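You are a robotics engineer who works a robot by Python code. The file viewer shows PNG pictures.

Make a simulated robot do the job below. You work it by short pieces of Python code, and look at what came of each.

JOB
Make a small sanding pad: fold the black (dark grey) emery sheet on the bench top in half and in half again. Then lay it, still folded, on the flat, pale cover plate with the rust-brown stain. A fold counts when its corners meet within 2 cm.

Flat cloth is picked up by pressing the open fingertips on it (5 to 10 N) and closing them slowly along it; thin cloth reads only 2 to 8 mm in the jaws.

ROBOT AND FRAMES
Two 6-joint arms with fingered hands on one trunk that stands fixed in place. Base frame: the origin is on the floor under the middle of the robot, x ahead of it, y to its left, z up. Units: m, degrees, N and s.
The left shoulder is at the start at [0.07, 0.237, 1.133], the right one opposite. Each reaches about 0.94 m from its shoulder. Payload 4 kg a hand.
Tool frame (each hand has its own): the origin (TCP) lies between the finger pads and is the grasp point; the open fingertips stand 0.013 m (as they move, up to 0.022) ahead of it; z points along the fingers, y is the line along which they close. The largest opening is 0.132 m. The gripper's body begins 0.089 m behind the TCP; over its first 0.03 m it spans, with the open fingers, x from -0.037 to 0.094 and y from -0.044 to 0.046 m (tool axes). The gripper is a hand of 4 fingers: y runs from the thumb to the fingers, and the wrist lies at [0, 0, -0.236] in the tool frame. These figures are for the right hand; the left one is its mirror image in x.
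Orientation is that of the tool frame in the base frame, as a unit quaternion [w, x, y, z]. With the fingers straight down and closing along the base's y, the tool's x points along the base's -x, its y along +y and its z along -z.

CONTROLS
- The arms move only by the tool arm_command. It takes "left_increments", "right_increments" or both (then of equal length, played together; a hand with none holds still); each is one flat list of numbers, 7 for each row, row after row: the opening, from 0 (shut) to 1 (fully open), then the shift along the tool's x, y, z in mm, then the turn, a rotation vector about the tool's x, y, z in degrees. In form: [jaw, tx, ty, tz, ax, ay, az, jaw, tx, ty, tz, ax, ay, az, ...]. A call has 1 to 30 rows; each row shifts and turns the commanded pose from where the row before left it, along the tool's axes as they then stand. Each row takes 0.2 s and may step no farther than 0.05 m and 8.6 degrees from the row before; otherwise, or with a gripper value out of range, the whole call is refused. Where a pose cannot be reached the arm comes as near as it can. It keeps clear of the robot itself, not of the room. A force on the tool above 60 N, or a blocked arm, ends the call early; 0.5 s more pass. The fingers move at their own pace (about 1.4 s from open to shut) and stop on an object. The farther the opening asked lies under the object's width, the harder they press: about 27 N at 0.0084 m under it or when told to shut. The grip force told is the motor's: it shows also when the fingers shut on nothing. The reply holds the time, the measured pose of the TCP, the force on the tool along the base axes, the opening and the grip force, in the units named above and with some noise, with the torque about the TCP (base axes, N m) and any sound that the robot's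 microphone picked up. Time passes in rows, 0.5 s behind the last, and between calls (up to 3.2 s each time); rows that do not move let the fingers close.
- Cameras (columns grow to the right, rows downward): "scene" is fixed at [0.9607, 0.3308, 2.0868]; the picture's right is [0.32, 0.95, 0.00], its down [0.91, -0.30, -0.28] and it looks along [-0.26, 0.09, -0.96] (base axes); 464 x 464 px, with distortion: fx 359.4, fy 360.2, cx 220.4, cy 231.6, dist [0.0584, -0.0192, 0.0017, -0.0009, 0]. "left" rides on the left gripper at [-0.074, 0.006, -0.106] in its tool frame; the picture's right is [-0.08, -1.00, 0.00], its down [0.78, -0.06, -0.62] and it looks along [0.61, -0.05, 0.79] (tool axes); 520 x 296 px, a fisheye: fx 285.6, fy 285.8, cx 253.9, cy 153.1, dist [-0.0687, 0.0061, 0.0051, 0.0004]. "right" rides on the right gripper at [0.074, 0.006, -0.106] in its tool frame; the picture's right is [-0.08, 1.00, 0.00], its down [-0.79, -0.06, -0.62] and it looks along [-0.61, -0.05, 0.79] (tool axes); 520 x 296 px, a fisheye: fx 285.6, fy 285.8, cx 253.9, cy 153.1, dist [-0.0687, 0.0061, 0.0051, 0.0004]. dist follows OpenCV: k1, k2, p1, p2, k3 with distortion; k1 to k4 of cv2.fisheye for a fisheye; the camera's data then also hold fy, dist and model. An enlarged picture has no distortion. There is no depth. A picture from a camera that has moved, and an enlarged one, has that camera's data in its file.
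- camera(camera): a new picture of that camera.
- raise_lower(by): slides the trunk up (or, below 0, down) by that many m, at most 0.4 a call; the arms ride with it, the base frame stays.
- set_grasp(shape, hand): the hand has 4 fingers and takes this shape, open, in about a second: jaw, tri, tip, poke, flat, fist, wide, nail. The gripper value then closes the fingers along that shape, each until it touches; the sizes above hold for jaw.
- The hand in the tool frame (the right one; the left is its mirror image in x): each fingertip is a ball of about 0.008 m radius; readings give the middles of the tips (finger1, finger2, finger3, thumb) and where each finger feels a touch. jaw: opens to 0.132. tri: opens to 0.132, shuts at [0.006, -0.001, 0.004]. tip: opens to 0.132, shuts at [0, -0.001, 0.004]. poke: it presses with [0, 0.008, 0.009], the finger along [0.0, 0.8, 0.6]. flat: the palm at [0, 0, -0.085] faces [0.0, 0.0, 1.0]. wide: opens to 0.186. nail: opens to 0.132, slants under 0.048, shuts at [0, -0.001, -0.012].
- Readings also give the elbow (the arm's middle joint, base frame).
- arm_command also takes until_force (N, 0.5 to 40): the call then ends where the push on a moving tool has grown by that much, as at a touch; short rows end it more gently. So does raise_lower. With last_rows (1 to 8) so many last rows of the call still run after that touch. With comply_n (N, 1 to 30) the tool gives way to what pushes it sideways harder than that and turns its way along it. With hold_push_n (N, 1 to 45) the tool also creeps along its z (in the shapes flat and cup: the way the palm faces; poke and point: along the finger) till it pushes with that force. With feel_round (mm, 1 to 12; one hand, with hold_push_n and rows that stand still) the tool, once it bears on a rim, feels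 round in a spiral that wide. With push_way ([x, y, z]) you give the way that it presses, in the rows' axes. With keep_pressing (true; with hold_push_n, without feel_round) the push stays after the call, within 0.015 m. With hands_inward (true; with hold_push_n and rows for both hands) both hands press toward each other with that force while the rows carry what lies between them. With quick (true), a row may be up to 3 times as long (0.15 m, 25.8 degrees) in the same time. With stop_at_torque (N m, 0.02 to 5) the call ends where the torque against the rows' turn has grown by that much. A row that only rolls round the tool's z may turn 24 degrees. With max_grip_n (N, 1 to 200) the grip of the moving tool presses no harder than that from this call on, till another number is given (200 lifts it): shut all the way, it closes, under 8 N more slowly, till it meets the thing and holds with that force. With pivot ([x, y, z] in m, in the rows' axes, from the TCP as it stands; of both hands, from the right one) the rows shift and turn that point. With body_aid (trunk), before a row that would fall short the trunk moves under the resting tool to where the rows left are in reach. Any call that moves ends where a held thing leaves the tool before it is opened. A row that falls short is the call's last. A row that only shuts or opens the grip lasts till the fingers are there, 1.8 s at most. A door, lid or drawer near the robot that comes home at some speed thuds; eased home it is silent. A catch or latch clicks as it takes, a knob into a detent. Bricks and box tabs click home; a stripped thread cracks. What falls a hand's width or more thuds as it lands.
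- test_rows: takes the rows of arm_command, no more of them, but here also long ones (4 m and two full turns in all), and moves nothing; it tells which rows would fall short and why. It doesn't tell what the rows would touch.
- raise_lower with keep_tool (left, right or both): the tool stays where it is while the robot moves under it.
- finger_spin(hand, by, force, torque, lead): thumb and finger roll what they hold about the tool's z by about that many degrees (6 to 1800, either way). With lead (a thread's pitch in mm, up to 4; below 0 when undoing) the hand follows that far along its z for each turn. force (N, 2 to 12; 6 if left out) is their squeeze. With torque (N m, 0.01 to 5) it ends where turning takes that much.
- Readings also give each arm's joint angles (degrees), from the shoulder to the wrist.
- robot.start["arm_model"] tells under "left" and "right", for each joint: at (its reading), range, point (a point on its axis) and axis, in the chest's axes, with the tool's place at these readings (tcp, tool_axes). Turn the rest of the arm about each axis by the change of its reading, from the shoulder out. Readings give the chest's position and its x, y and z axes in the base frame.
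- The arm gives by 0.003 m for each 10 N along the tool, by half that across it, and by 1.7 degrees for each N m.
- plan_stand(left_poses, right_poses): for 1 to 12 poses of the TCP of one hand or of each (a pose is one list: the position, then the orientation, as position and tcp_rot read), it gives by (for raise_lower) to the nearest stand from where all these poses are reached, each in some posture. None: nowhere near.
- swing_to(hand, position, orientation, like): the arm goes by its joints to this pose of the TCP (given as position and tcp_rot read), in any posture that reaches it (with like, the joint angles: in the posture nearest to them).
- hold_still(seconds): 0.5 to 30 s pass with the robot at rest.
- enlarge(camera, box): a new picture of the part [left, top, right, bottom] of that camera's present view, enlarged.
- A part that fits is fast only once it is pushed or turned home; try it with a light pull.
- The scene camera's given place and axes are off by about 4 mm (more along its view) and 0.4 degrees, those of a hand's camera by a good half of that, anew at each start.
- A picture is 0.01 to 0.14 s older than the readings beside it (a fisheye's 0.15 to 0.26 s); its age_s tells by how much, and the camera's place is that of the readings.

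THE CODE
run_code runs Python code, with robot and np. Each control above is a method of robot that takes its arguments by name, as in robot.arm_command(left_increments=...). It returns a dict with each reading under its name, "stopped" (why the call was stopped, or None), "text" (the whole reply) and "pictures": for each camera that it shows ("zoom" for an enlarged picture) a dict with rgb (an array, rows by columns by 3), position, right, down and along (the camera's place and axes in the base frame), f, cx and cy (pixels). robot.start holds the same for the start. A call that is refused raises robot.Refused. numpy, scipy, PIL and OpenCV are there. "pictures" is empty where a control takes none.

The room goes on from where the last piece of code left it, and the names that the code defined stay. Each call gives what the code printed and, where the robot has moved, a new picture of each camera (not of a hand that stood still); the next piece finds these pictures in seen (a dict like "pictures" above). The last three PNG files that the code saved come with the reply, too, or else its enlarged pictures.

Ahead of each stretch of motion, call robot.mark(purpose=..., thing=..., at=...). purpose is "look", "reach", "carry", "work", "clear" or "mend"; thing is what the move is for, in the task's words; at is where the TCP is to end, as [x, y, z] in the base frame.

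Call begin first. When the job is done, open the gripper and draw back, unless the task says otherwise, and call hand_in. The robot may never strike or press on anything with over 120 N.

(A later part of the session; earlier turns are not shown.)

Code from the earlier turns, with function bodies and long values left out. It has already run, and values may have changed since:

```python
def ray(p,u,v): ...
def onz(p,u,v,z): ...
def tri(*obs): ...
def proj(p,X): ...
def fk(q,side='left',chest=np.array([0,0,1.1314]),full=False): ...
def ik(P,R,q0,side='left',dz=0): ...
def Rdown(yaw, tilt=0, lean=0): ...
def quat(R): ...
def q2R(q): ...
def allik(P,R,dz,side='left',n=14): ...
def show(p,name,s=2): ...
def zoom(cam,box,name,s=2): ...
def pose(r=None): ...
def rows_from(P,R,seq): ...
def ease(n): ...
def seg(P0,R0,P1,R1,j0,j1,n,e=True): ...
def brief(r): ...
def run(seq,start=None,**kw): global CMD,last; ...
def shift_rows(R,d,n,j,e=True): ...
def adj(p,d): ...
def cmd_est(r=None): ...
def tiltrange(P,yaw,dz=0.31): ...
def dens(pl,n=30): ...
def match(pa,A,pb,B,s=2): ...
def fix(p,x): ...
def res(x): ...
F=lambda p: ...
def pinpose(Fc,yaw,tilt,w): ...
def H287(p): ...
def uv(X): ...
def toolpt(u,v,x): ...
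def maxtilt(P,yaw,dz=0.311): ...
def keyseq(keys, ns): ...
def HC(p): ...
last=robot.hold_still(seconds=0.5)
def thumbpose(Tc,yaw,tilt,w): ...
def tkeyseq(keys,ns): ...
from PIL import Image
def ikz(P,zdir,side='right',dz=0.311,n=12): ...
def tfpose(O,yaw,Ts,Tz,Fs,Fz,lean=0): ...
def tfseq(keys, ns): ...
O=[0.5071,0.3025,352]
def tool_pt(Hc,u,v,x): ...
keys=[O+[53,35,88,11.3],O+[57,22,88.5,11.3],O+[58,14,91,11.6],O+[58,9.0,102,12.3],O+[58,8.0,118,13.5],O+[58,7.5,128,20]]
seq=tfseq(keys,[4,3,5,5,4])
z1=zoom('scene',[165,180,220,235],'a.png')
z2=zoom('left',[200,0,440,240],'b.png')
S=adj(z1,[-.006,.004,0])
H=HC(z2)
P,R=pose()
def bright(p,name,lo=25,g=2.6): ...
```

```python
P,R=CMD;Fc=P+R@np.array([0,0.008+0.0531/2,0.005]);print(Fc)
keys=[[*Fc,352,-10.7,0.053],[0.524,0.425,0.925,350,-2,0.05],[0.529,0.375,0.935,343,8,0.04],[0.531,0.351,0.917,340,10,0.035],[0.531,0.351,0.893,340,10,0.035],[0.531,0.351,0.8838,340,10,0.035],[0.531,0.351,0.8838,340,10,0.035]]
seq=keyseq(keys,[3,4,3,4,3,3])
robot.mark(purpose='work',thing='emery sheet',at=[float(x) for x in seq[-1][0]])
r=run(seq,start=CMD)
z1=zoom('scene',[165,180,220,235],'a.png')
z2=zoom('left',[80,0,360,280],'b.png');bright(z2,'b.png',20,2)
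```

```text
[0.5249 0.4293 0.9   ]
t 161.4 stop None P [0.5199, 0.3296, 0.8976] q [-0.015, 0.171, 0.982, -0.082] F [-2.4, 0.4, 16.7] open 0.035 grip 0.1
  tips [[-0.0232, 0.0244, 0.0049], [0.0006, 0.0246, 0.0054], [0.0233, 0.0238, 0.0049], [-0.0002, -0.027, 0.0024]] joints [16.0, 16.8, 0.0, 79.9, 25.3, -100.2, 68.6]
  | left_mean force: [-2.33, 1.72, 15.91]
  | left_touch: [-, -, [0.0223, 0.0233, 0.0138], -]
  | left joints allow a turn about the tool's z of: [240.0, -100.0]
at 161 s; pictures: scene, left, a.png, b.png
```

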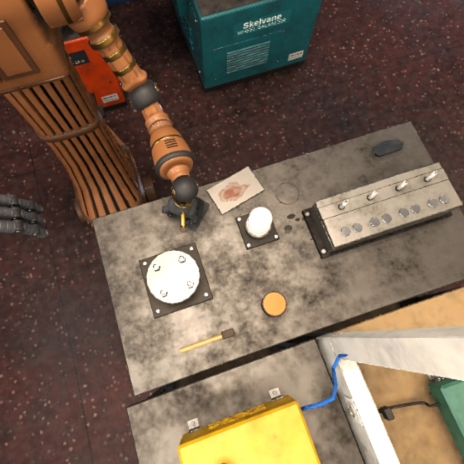

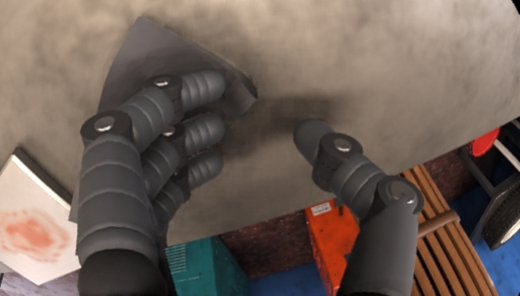

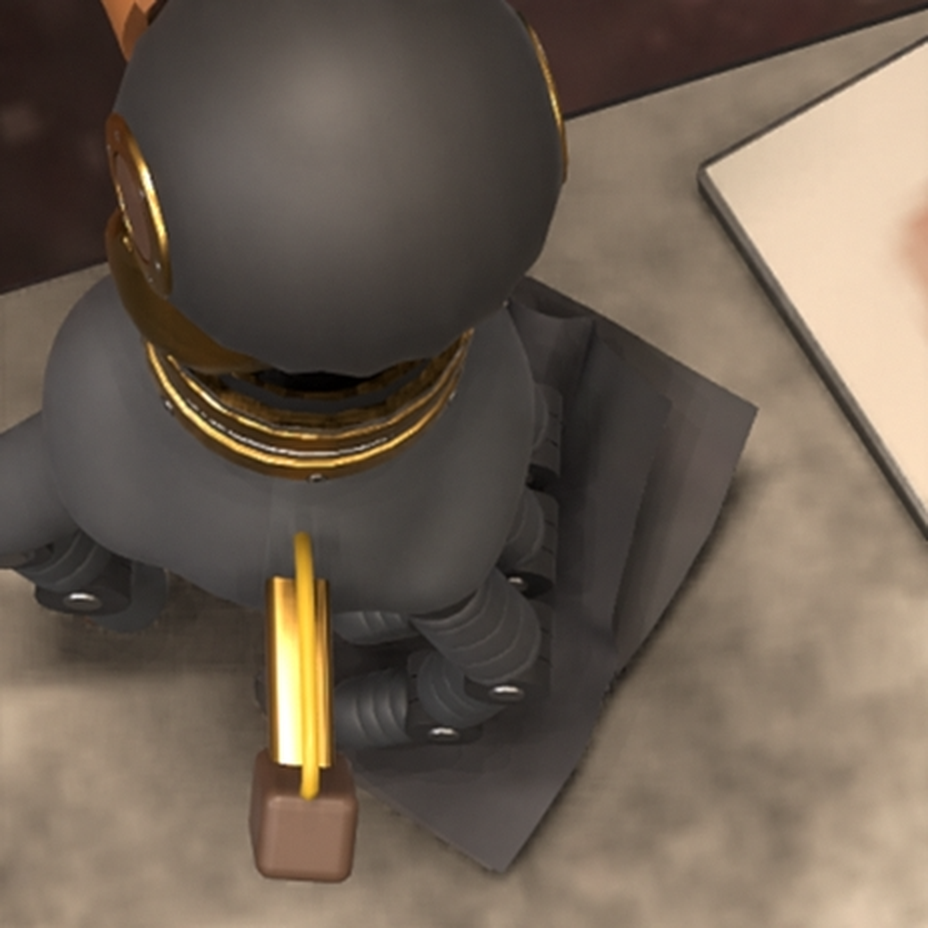

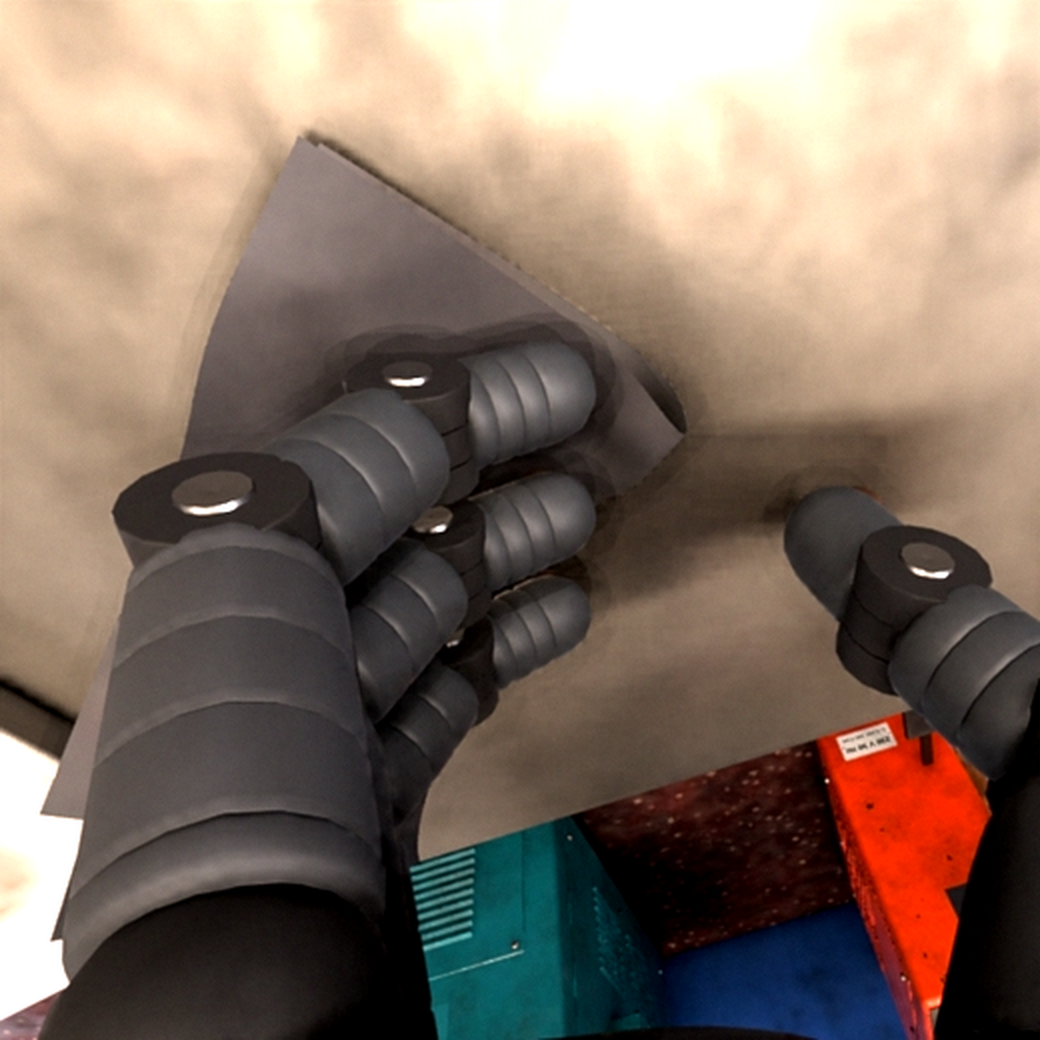

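```python
S=adj(z1,[-.006,.004,0]);H=HC(z2);P,R=pose()
print('cam',H['position'].round(4),'tips',[(P+R@np.array(t)).round(4) for t in last['left_fingertips']])
print('far corner',tri((S,500/2,872/2),(H,301/2,135/2)),onz(S,500/2,872/2,.883).round(4),onz(H,301/2,135/2,.883).round(4))
print('near corner',tri((S,758/2,410/2),(H,42/2,813/2)),onz(S,758/2,410/2,.89).round(4))
print('spine far',onz(H,686/2,434/2,.887).round(4),onz(S,255/2,690/2,.887).round(4))
print('spine near',onz(S,527/2,278/2,.885).round(4))
print('spine',onz(H,615/2,495/2,.884).round(4))
z4=zoom('scene',[180,190,215,225],'a.png');bright(z4,'a.png',20,2.2)
```

```text
cam [0.5996 0.33   1.0023] tips [array([0.5496, 0.3436, 0.8887]), array([0.5272, 0.3518, 0.8882]), array([0.5056, 0.3588, 0.8888]), array([0.511 , 0.3041, 0.8997])]
far corner (array([0.5908, 0.3624, 0.8755]), [0.0025, 0.0025]) [0.5951 0.3606 0.883 ] [0.5896 0.3621 0.883 ]
near corner (array([0.5253, 0.4385, 0.9165]), [0.0025, 0.0025]) [0.518  0.4418 0.89  ]
spine far [0.5334 0.326  0.887 ] [0.5427 0.3241 0.887 ]
spine near [0.4724 0.405  0.885 ]
spine [0.5243 0.3412 0.884 ]
at 161 s; pictures: a.png
```

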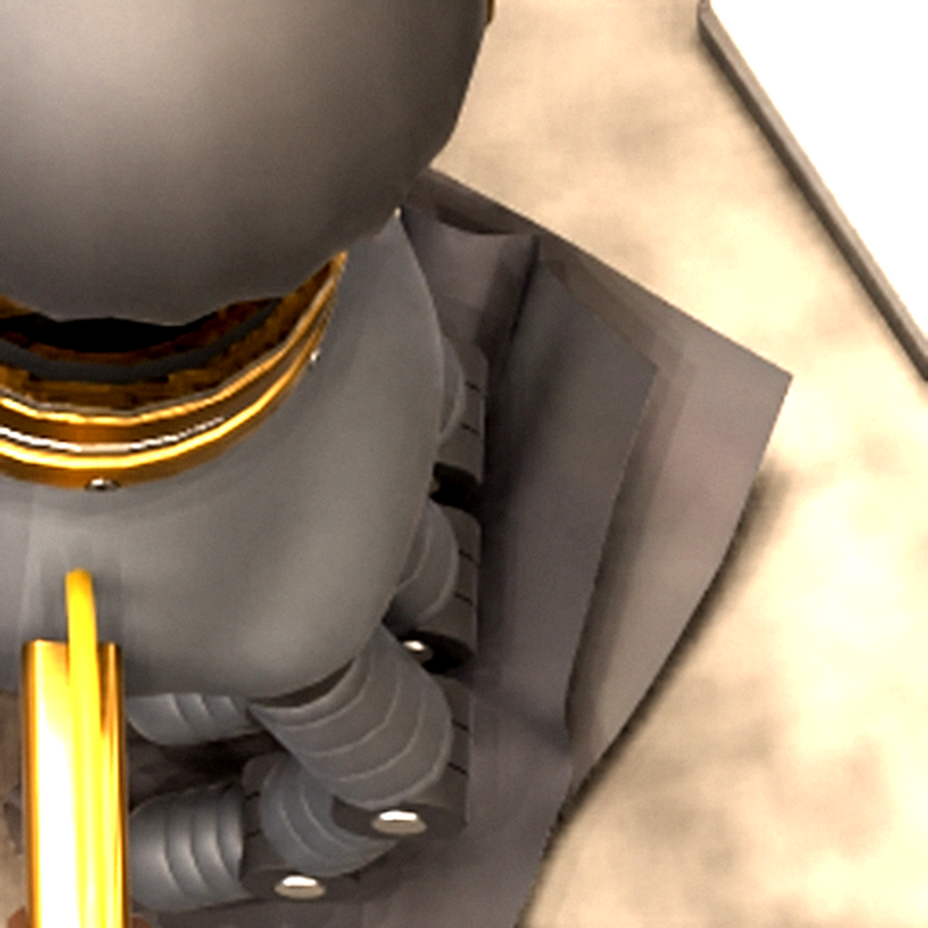

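```python
keys=[[0.531,0.351,0.8838,340,10,0.035],[0.531,0.351,0.90,340,10,0.035],[0.527,0.352,0.935,335,9,0.035],[0.497,0.385,0.955,305,8,0.035]]
seq=keyseq(keys,[3,3,6])
print(robot.test_rows(left_increments=rows_from(*CMD,seq))['text'])
robot.mark(purpose='reach',thing='emery sheet',at=[float(x) for x in seq[-1][0]])
r=run(seq,start=CMD)
z1=zoom('scene',[165,180,220,235],'a.png');bright(z1,'a.png',15,1.6)
z2=zoom('left',[80,0,360,280],'b.png');bright(z2,'b.png',20,2)
```

```text
every row is in reach
left fingertips at the last pose, as now bent (base frame): [[0.507, 0.366, 0.953], [0.494, 0.385, 0.953], [0.481, 0.404, 0.953], [0.453, 0.356, 0.963]]
t 164.3 stop None P [0.4751, 0.3726, 0.9603] q [-0.036, 0.46, 0.885, -0.067] F [0.1, 0.0, 0.5] open 0.0358 grip 0.0
  tips [[-0.0229, 0.0265, 0.0055], [-0.0002, 0.0262, 0.0047], [0.0232, 0.0261, 0.005], [-0.0002, -0.027, 0.0024]] joints [11.7, 25.1, 0.0, 94.0, 30.9, -112.3, 38.6]
  | left joints allow a turn about the tool's z of: [210.0, -130.0]
at 164 s; pictures: scene, left, a.png, b.png
```

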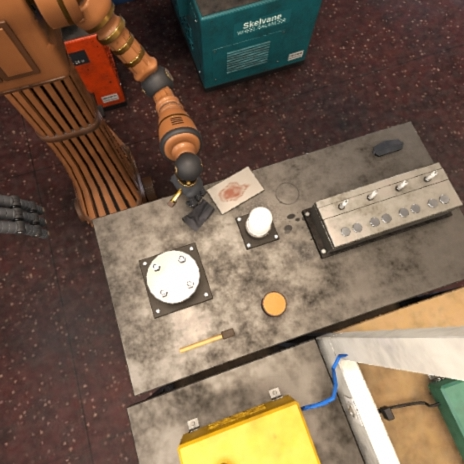

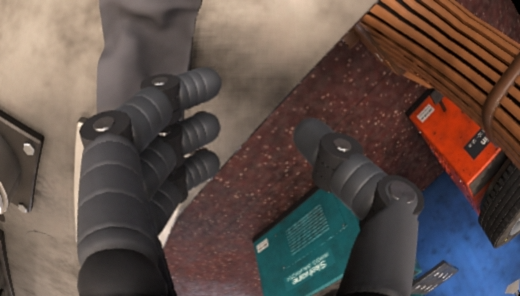

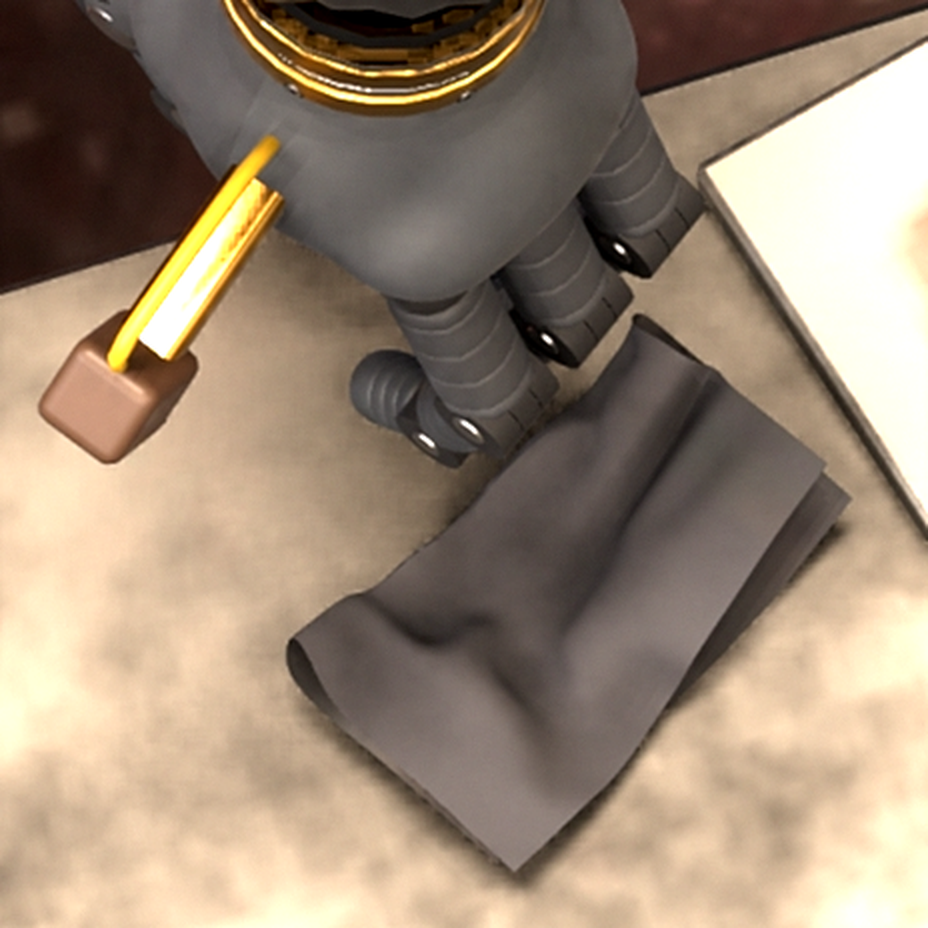

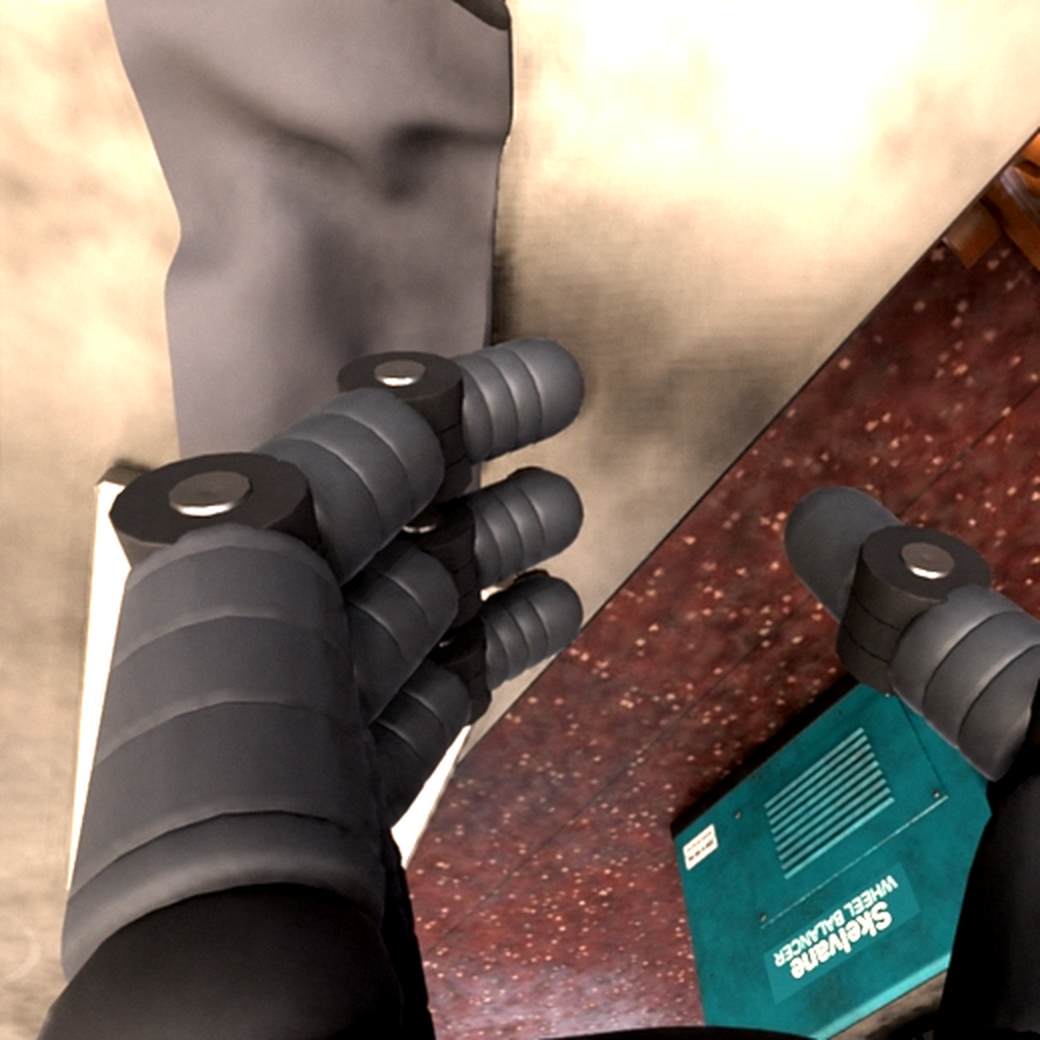

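```python
S=adj(z1,[-.006,.004,0]);H=HC(z2);P,R=pose()
for nm,(u,v,z) in dict(sf=(288,655,.885),cf=(515,872,.884),sn=(638,315,.886),cnb=(851,497,.885),cnt=(826,463,.895),s1=(400,567,.885),s2=(500,472,.885),s3=(590,390,.885),e=(690,690,.885)).items():
    print(nm,onz(S,u/2,v/2,z).round(4))
for u,v in [(510,28),(497,200),(490,340),(480,480)]:
    print('H spine',onz(H,u/2,v/2,.885).round(4))
for u,v in [(107,0),(180,230),(178,450)]:
    print('H edge',onz(H,u/2,v/2,.888).round(4))
print('plate C?',onz(H,100/2,483/2,.889))
```

```text
sf [0.5368 0.3327 0.885 ]
cf [0.5963 0.3635 0.884 ]
sn [0.4882 0.4247 0.886 ]
cnb [0.5409 0.4547 0.885 ]
cnt [0.5355 0.4511 0.895 ]
s1 [0.5257 0.3605 0.885 ]
s2 [0.5122 0.3866 0.885 ]
s3 [0.5007 0.4101 0.885 ]
e [0.5706 0.4097 0.885 ]
H spine [0.5337 0.3369 0.885 ]
H spine [0.5202 0.3635 0.885 ]
H spine [0.5057 0.39   0.885 ]
H spine [0.4884 0.4235 0.885 ]
H edge [0.588  0.3758 0.888 ]
H edge [0.5663 0.4052 0.888 ]
H edge [0.5501 0.4537 0.888 ]
plate C? [0.5608 0.4711 0.889 ]
at 164 s; pictures: none, as the robot has not moved
```

```python
keys=[[0.497,0.385,0.955,305,8,0.035],[0.5095,0.402,0.915,298,8,0.035],[0.5095,0.402,0.894,298,8,0.035],[0.5095,0.402,0.8835,298,8,0.035],[0.5095,0.402,0.8835,298,8,0.035]]
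seq=keyseq(keys,[4,3,3,3])
robot.mark(purpose='work',thing='emery sheet',at=[float(x) for x in seq[-1][0]])
r=run(seq,start=CMD)
z1=zoom('scene',[165,180,220,235],'a.png');bright(z1,'a.png',15,1.6)
z2=zoom('left',[60,0,340,280],'b.png');bright(z2,'b.png',20,2)
```

```text
t 167.4 stop None P [0.4863, 0.3918, 0.8972] q [-0.034, 0.513, 0.856, -0.056] F [-0.7, 0.5, 18.7] open 0.0347 grip 0.1
  tips [[-0.0231, 0.023, 0.0045], [-0.0004, 0.0234, 0.005], [0.0231, 0.0238, 0.005], [-0.0002, -0.027, 0.0024]] joints [12.8, 22.7, 0.0, 81.7, 25.3, -102.1, 25.3]
  | left_mean force: [0.24, 0.67, 16.49]
  | left joints allow a turn about the tool's z of: [190.0, -140.0]
at 167 s; pictures: scene, left, a.png, b.png
```

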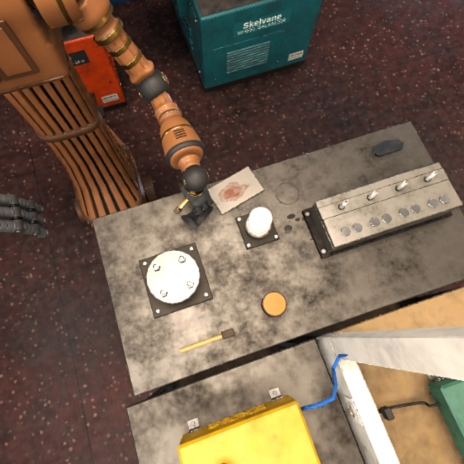

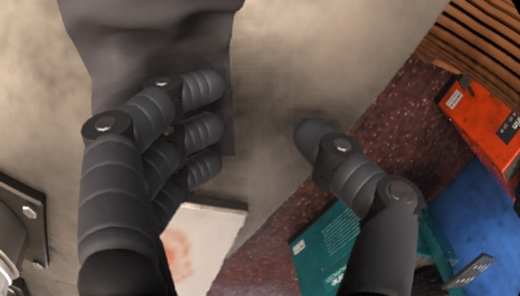

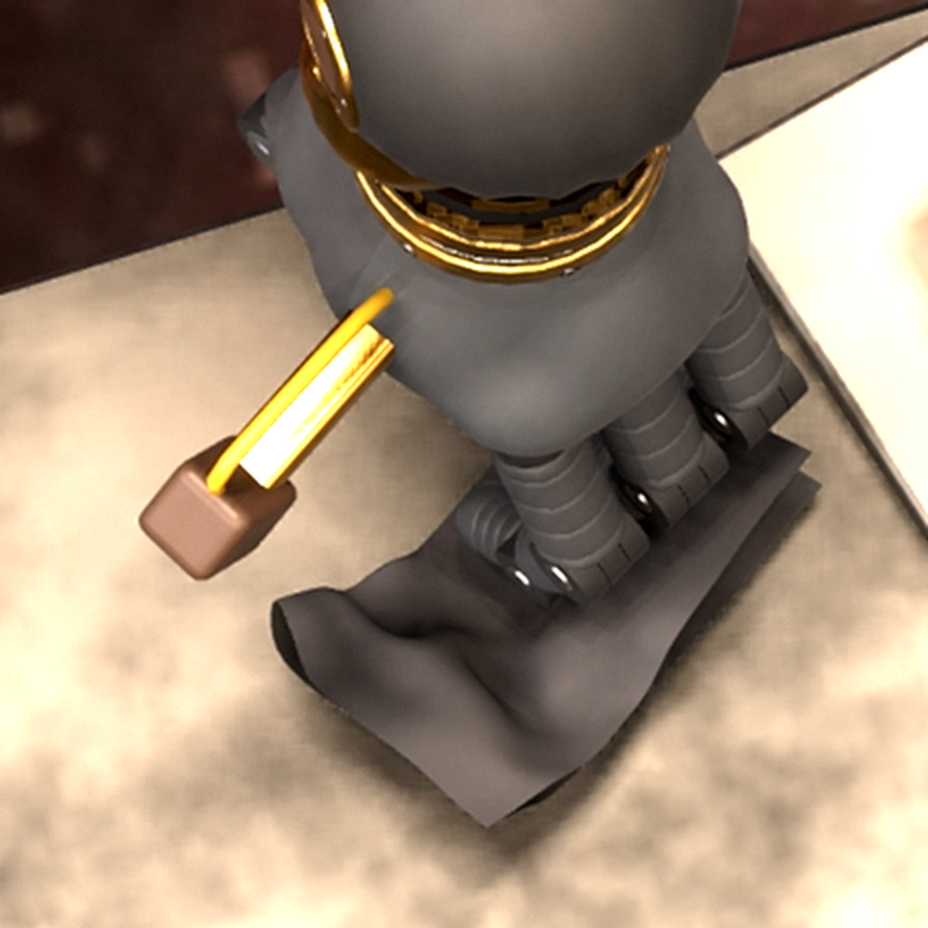

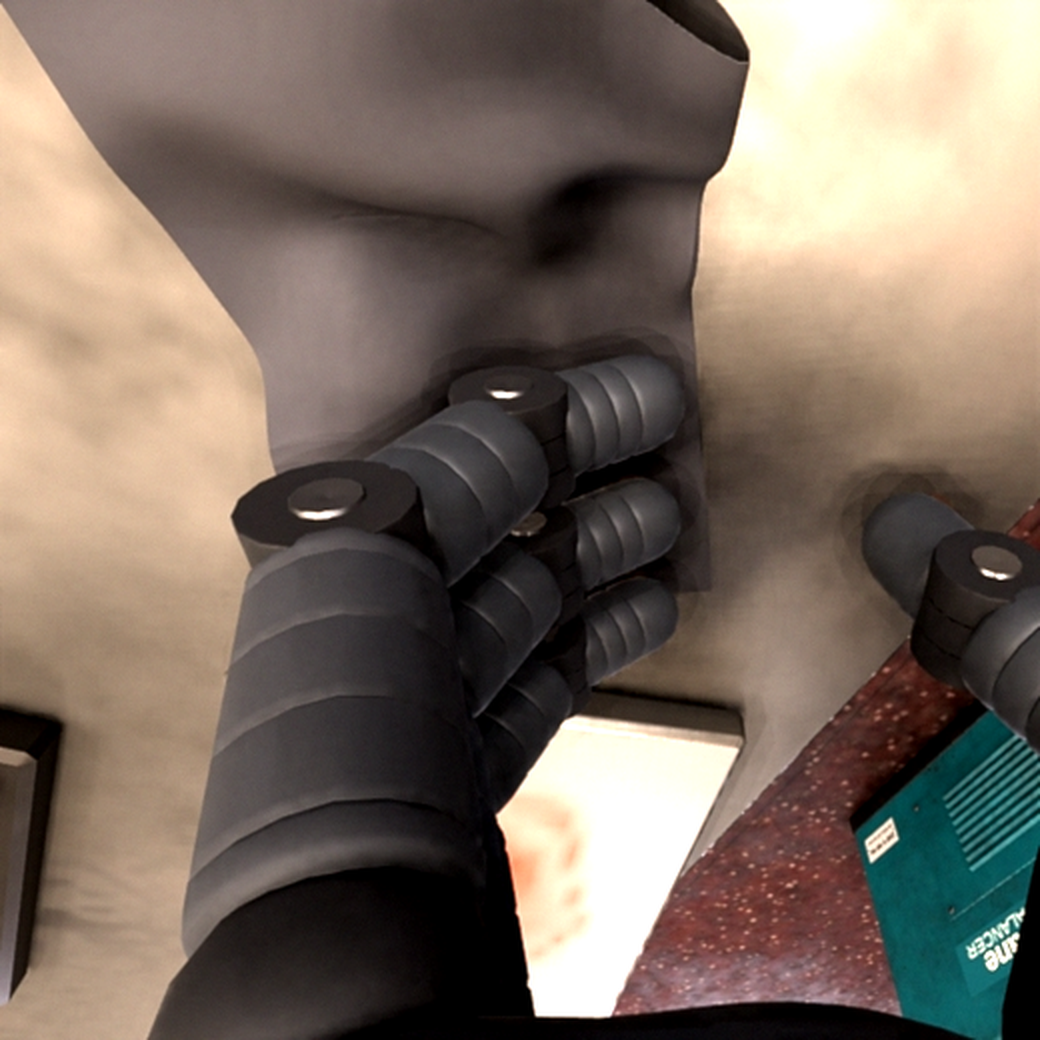

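```python
S=adj(z1,[-.006,.004,0]);H=HC(z2);P,R=pose()
print('cam',H['position'].round(4),'tips',[(P+R@np.array(t)).round(4) for t in last['left_fingertips']])
print('spine far',tri((S,277/2,603/2),(H,748/2,63/2)))
print('spine kink',tri((S,345/2,590/2),(H,705/2,185/2)))
print('spine kink2',tri((S,410/2,555/2),(H,692/2,290/2)))
print('near spine end',onz(H,711/2,590/2,.883).round(4))
print('spine',onz(H,700/2,400/2,.883).round(4))
for z in (.885,.895,.905,.915):
    print(z,'far corner',onz(S,487/2,826/2,z).round(4),'near b',onz(S,822/2,485/2,z).round(4),'near t',onz(S,810/2,453/2,z).round(4))
r=robot.camera(camera='left');p=r['pictures']['left'];bright(p,'a.png',15,1.6)
z4=zoom('scene',[178,205,208,235],'b.png');bright(z4,'b.png',15,1.6)
```

```text
cam [0.5421 0.3368 1.0012] tips [array([0.5168, 0.3819, 0.8897]), array([0.5064, 0.4021, 0.8892]), array([0.4956, 0.423 , 0.8891]), array([0.4625, 0.3789, 0.8984])]
spine far (array([0.5274, 0.3347, 0.8911]), [0.0008, 0.0008])
spine kink (array([0.5245, 0.3496, 0.8805]), [0.0017, 0.0017])
spine kink2 (array([0.5189, 0.3647, 0.8764]), [0.0021, 0.0021])
near spine end [0.4855 0.4154 0.883 ]
spine [0.5083 0.3799 0.883 ]
0.885 far corner [0.5854 0.361  0.885 ] near b [0.5364 0.4498 0.885 ] near t [0.5288 0.4496 0.885 ]
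0.895 far corner [0.5885 0.3607 0.895 ] near b [0.5399 0.4488 0.895 ] near t [0.5324 0.4487 0.895 ]
0.905 far corner [0.5915 0.3605 0.905 ] near b [0.5434 0.4479 0.905 ] near t [0.5359 0.4477 0.905 ]
0.915 far corner [0.5946 0.3603 0.915 ] near b [0.5468 0.4469 0.915 ] near t [0.5395 0.4468 0.915 ]
at 167 s; pictures: a.png, b.png
```

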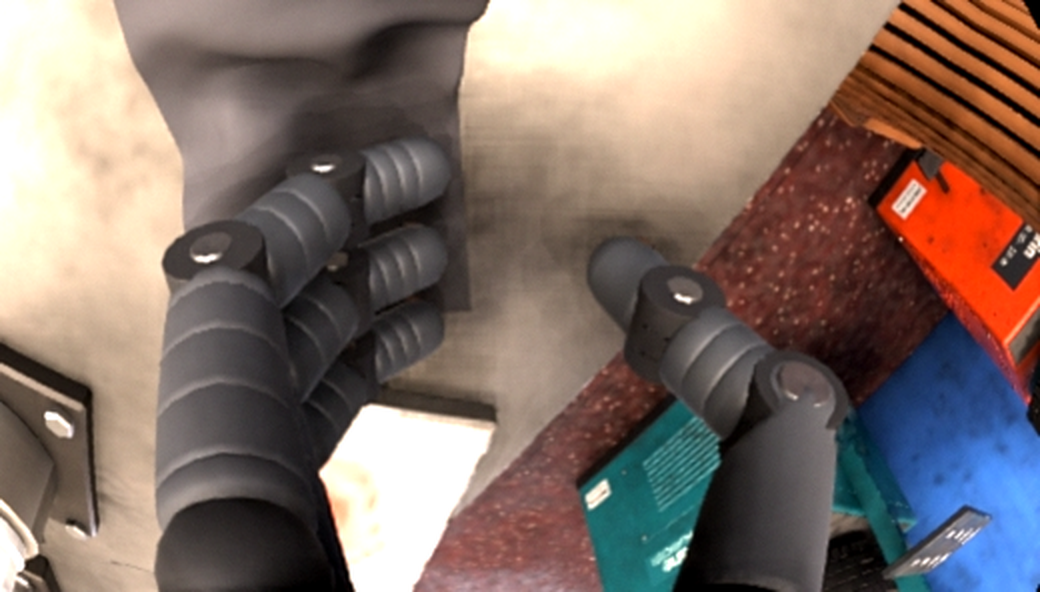

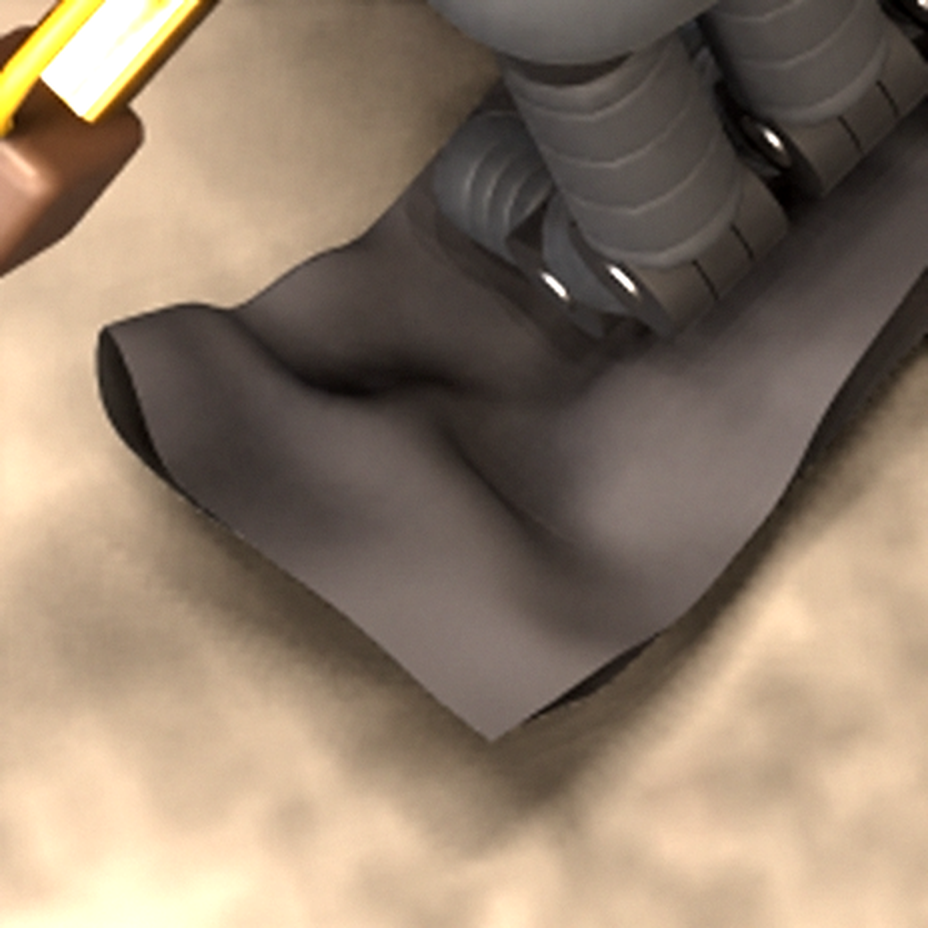

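```python
keys=[[0.5095,0.402,0.8835,298,8,0.035],[0.5095,0.402,0.90,298,8,0.035],[0.512,0.401,0.935,306,8,0.04],[0.535,0.391,0.94,388,8,0.07]]
seq=keyseq(keys,[3,3,14])
print(robot.test_rows(left_increments=rows_from(*CMD,seq))['text'])
rw=np.array(rows_from(*CMD,seq)).reshape(-1,7);print(np.linalg.norm(rw[:,4:],axis=1).round(1))
```

```text
every row is in reach
left fingertips at the last pose, as now bent (base frame): [[0.562, 0.386, 0.94], [0.542, 0.375, 0.94], [0.521, 0.364, 0.941], [0.565, 0.331, 0.949]]
[0.  0.  0.  1.3 3.1 3.6 4.1 5.4 6.4 7.2 7.7 8.  8.  7.8 7.3 6.5 5.5 4.3
 2.7 1. ]
at 167 s; pictures: scene
```

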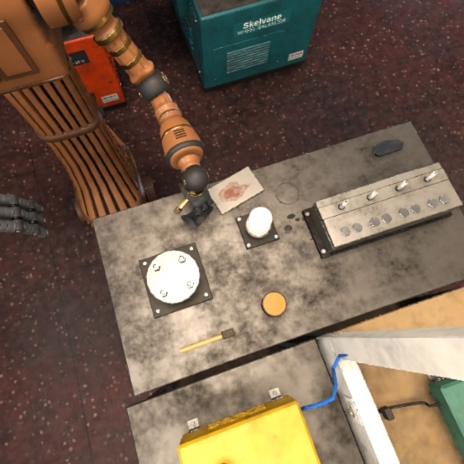

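```python
robot.mark(purpose='reach',thing='emery sheet',at=[float(x) for x in seq[-1][0]])
r=run(seq,start=CMD)
z1=zoom('scene',[165,180,220,235],'a.png');bright(z1,'a.png',15,1.6)
z2=zoom('left',[90,0,370,280],'b.png');bright(z2,'b.png',20,2)
```

```text
t 172.2 stop None P [0.5531, 0.3549, 0.9497] q [0.012, -0.243, 0.968, -0.067] F [0.1, -0.1, 1.1] open 0.0678 grip 0.0
  tips [[-0.0226, 0.042, 0.0048], [0.0002, 0.0418, 0.0045], [0.0226, 0.0418, 0.0041], [0.0003, -0.0427, 0.0029]] joints [17.7, 20.5, 0.0, 85.3, 27.3, -100.2, 117.8]
  | left joints allow a turn about the tool's z of: [290.0, -50.0]
at 172 s; pictures: scene, left, a.png, b.png
```

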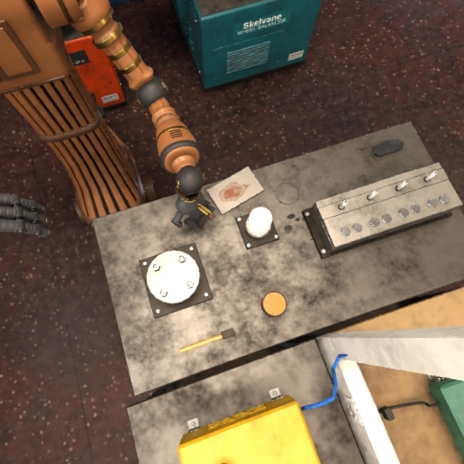

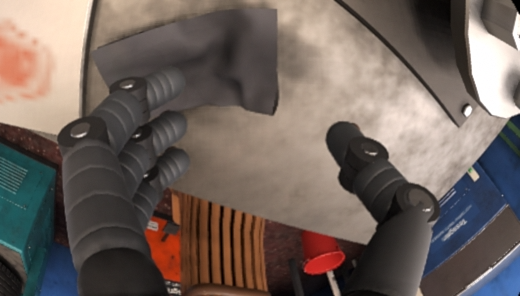

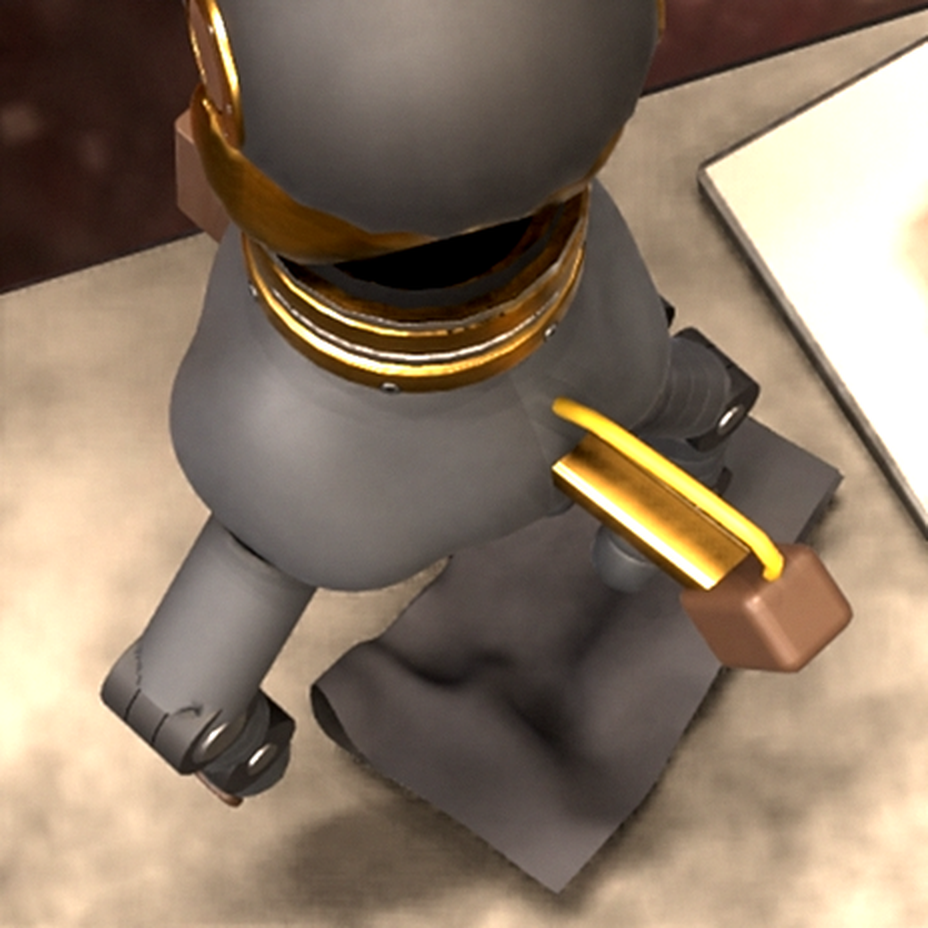

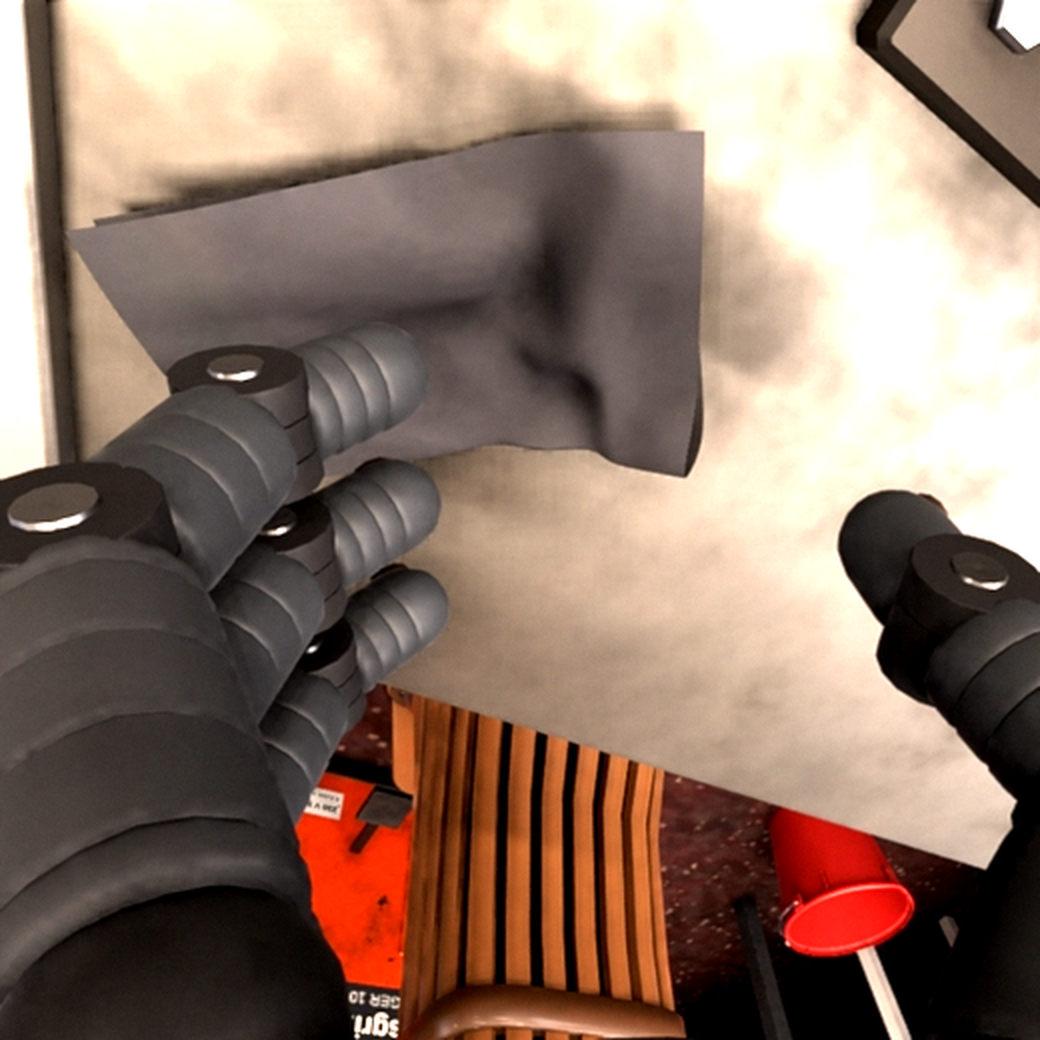

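```python
S=adj(z1,[-.006,.004,0]);H=HC(z2);P,R=pose()
print('cam',H['position'].round(4),'tips',[(P+R@np.array(t)).round(4) for t in last['left_fingertips']])
print('far corner',tri((S,560/2,893/2),(H,704/2,131/2)))
print('near top',tri((S,838/2,470/2),(H,70/2,232/2)))
print('near bot',tri((S,843/2,480/2),(H,94/2,221/2)))
print('spine far',tri((S,311/2,687/2),(H,685/2,477/2)))
for nm,(u,v) in dict(cf=(704,131),nt=(70,232),nb=(94,221),ne=(168,375),sf=(685,477),sk=(598,451),s1=(500,445),s2=(420,458),s3=(325,478),e1=(550,131),e2=(350,175)).items():
    print(nm,[onz(H,u/2,v/2,z).round(4) for z in (0.883,0.89,0.897)])
```

```text
cam [0.6072 0.4122 1.052 ] tips [array([0.5536, 0.4016, 0.939 ]), array([0.5336, 0.3907, 0.9396]), array([0.5138, 0.3802, 0.9402]), array([0.573 , 0.3171, 0.9526])]
far corner (array([0.6041, 0.3693, 0.8919]), [0.0022, 0.0022])
near top (array([0.5443, 0.4498, 0.9179]), [0.0018, 0.0018])
near bot (array([0.5407, 0.4515, 0.902 ]), [0.0022, 0.0022])
spine far (array([0.5491, 0.3356, 0.9048]), [0.0025, 0.0025])
cf [array([0.6022, 0.3653, 0.883 ]), array([0.6024, 0.3673, 0.89  ]), array([0.6026, 0.3692, 0.897 ])]
nt [array([0.5259, 0.4584, 0.883 ]), array([0.5293, 0.4565, 0.89  ]), array([0.5327, 0.4545, 0.897 ])]
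nb [array([0.5301, 0.4552, 0.883 ]), array([0.5333, 0.4534, 0.89  ]), array([0.5365, 0.4516, 0.897 ])]
ne [array([0.5057, 0.4366, 0.883 ]), array([0.5099, 0.4356, 0.89  ]), array([0.5141, 0.4346, 0.897 ])]
sf [array([0.5374, 0.3241, 0.883 ]), array([0.5403, 0.3278, 0.89  ]), array([0.5432, 0.3314, 0.897 ])]
sk [array([0.5333, 0.3473, 0.883 ]), array([0.5364, 0.35  , 0.89  ]), array([0.5394, 0.3527, 0.897 ])]
s1 [array([0.5236, 0.3686, 0.883 ]), array([0.5271, 0.3704, 0.89  ]), array([0.5306, 0.3722, 0.897 ])]
s2 [array([0.5117, 0.3834, 0.883 ]), array([0.5157, 0.3845, 0.89  ]), array([0.5196, 0.3857, 0.897 ])]
s3 [array([0.4965, 0.4003, 0.883 ]), array([0.5011, 0.4008, 0.89  ]), array([0.5057, 0.4013, 0.897 ])]
e1 [array([0.587 , 0.3903, 0.883 ]), array([0.5878, 0.3912, 0.89  ]), array([0.5886, 0.3922, 0.897 ])]
e2 [array([0.5612, 0.4186, 0.883 ]), array([0.5631, 0.4183, 0.89  ]), array([0.565 , 0.4181, 0.897 ])]
at 172 s; pictures: none, as the robot has not moved
```

```python
keys=[[0.535,0.391,0.94,388,8,0.07],[0.5318,0.3948,0.908,397,8,0.07],[0.5318,0.3948,0.8865,397,8,0.07]]
seq1=keyseq(keys,[4,4])
keys=[[0.5318,0.3948,0.8865,397,8,0.07],[0.505,0.345,0.8865,345,8,0.07],[0.456,0.31,0.8865,280,4,0.07]]
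seq2=keyseq(keys,[9,11])
seq=seq1+seq2
print(robot.test_rows(left_increments=rows_from(*CMD,seq))['text'])
rw=np.array(rows_from(*CMD,seq)).reshape(-1,7);print(np.linalg.norm(rw[:,4:],axis=1).round(1))
robot.mark(purpose='reach',thing='emery sheet',at=[float(x) for x in seq1[-1][0]])
r=run(seq1,start=CMD)
z1=zoom('scene',[165,180,220,235],'a.png');bright(z1,'a.png',15,1.6)
z2=zoom('left',[70,0,370,296],'b.png');bright(z2,'b.png',20,2)
```

```text
every row is in reach
left fingertips at the last pose, as now bent (base frame): [[0.456, 0.288, 0.885], [0.452, 0.31, 0.885], [0.448, 0.333, 0.885], [0.369, 0.295, 0.894]]
[1.4 3.1 3.1 1.4 0.  0.  0.  0.  1.2 3.3 5.  6.3 7.2 7.6 7.6 7.2 6.4 6.3
 7.1 7.7 7.9 7.8 7.4 6.7 5.8 4.5 2.9 1. ]
t 174.2 stop None P [0.5549, 0.3603, 0.8994] q [0.017, -0.316, 0.947, -0.06] F [-0.2, 0.3, 11.2] open 0.0675 grip 0.0
  tips [[-0.0226, 0.042, 0.0048], [0.0002, 0.0418, 0.0045], [0.0226, 0.0418, 0.0041], [0.0006, -0.0443, 0.0031]] joints [16.6, 19.1, 0.0, 78.7, 24.6, -92.2, 123.7]
  | left joints allow a turn about the tool's z of: [290.0, -40.0]
at 174 s; pictures: scene, left, a.png, b.png
```

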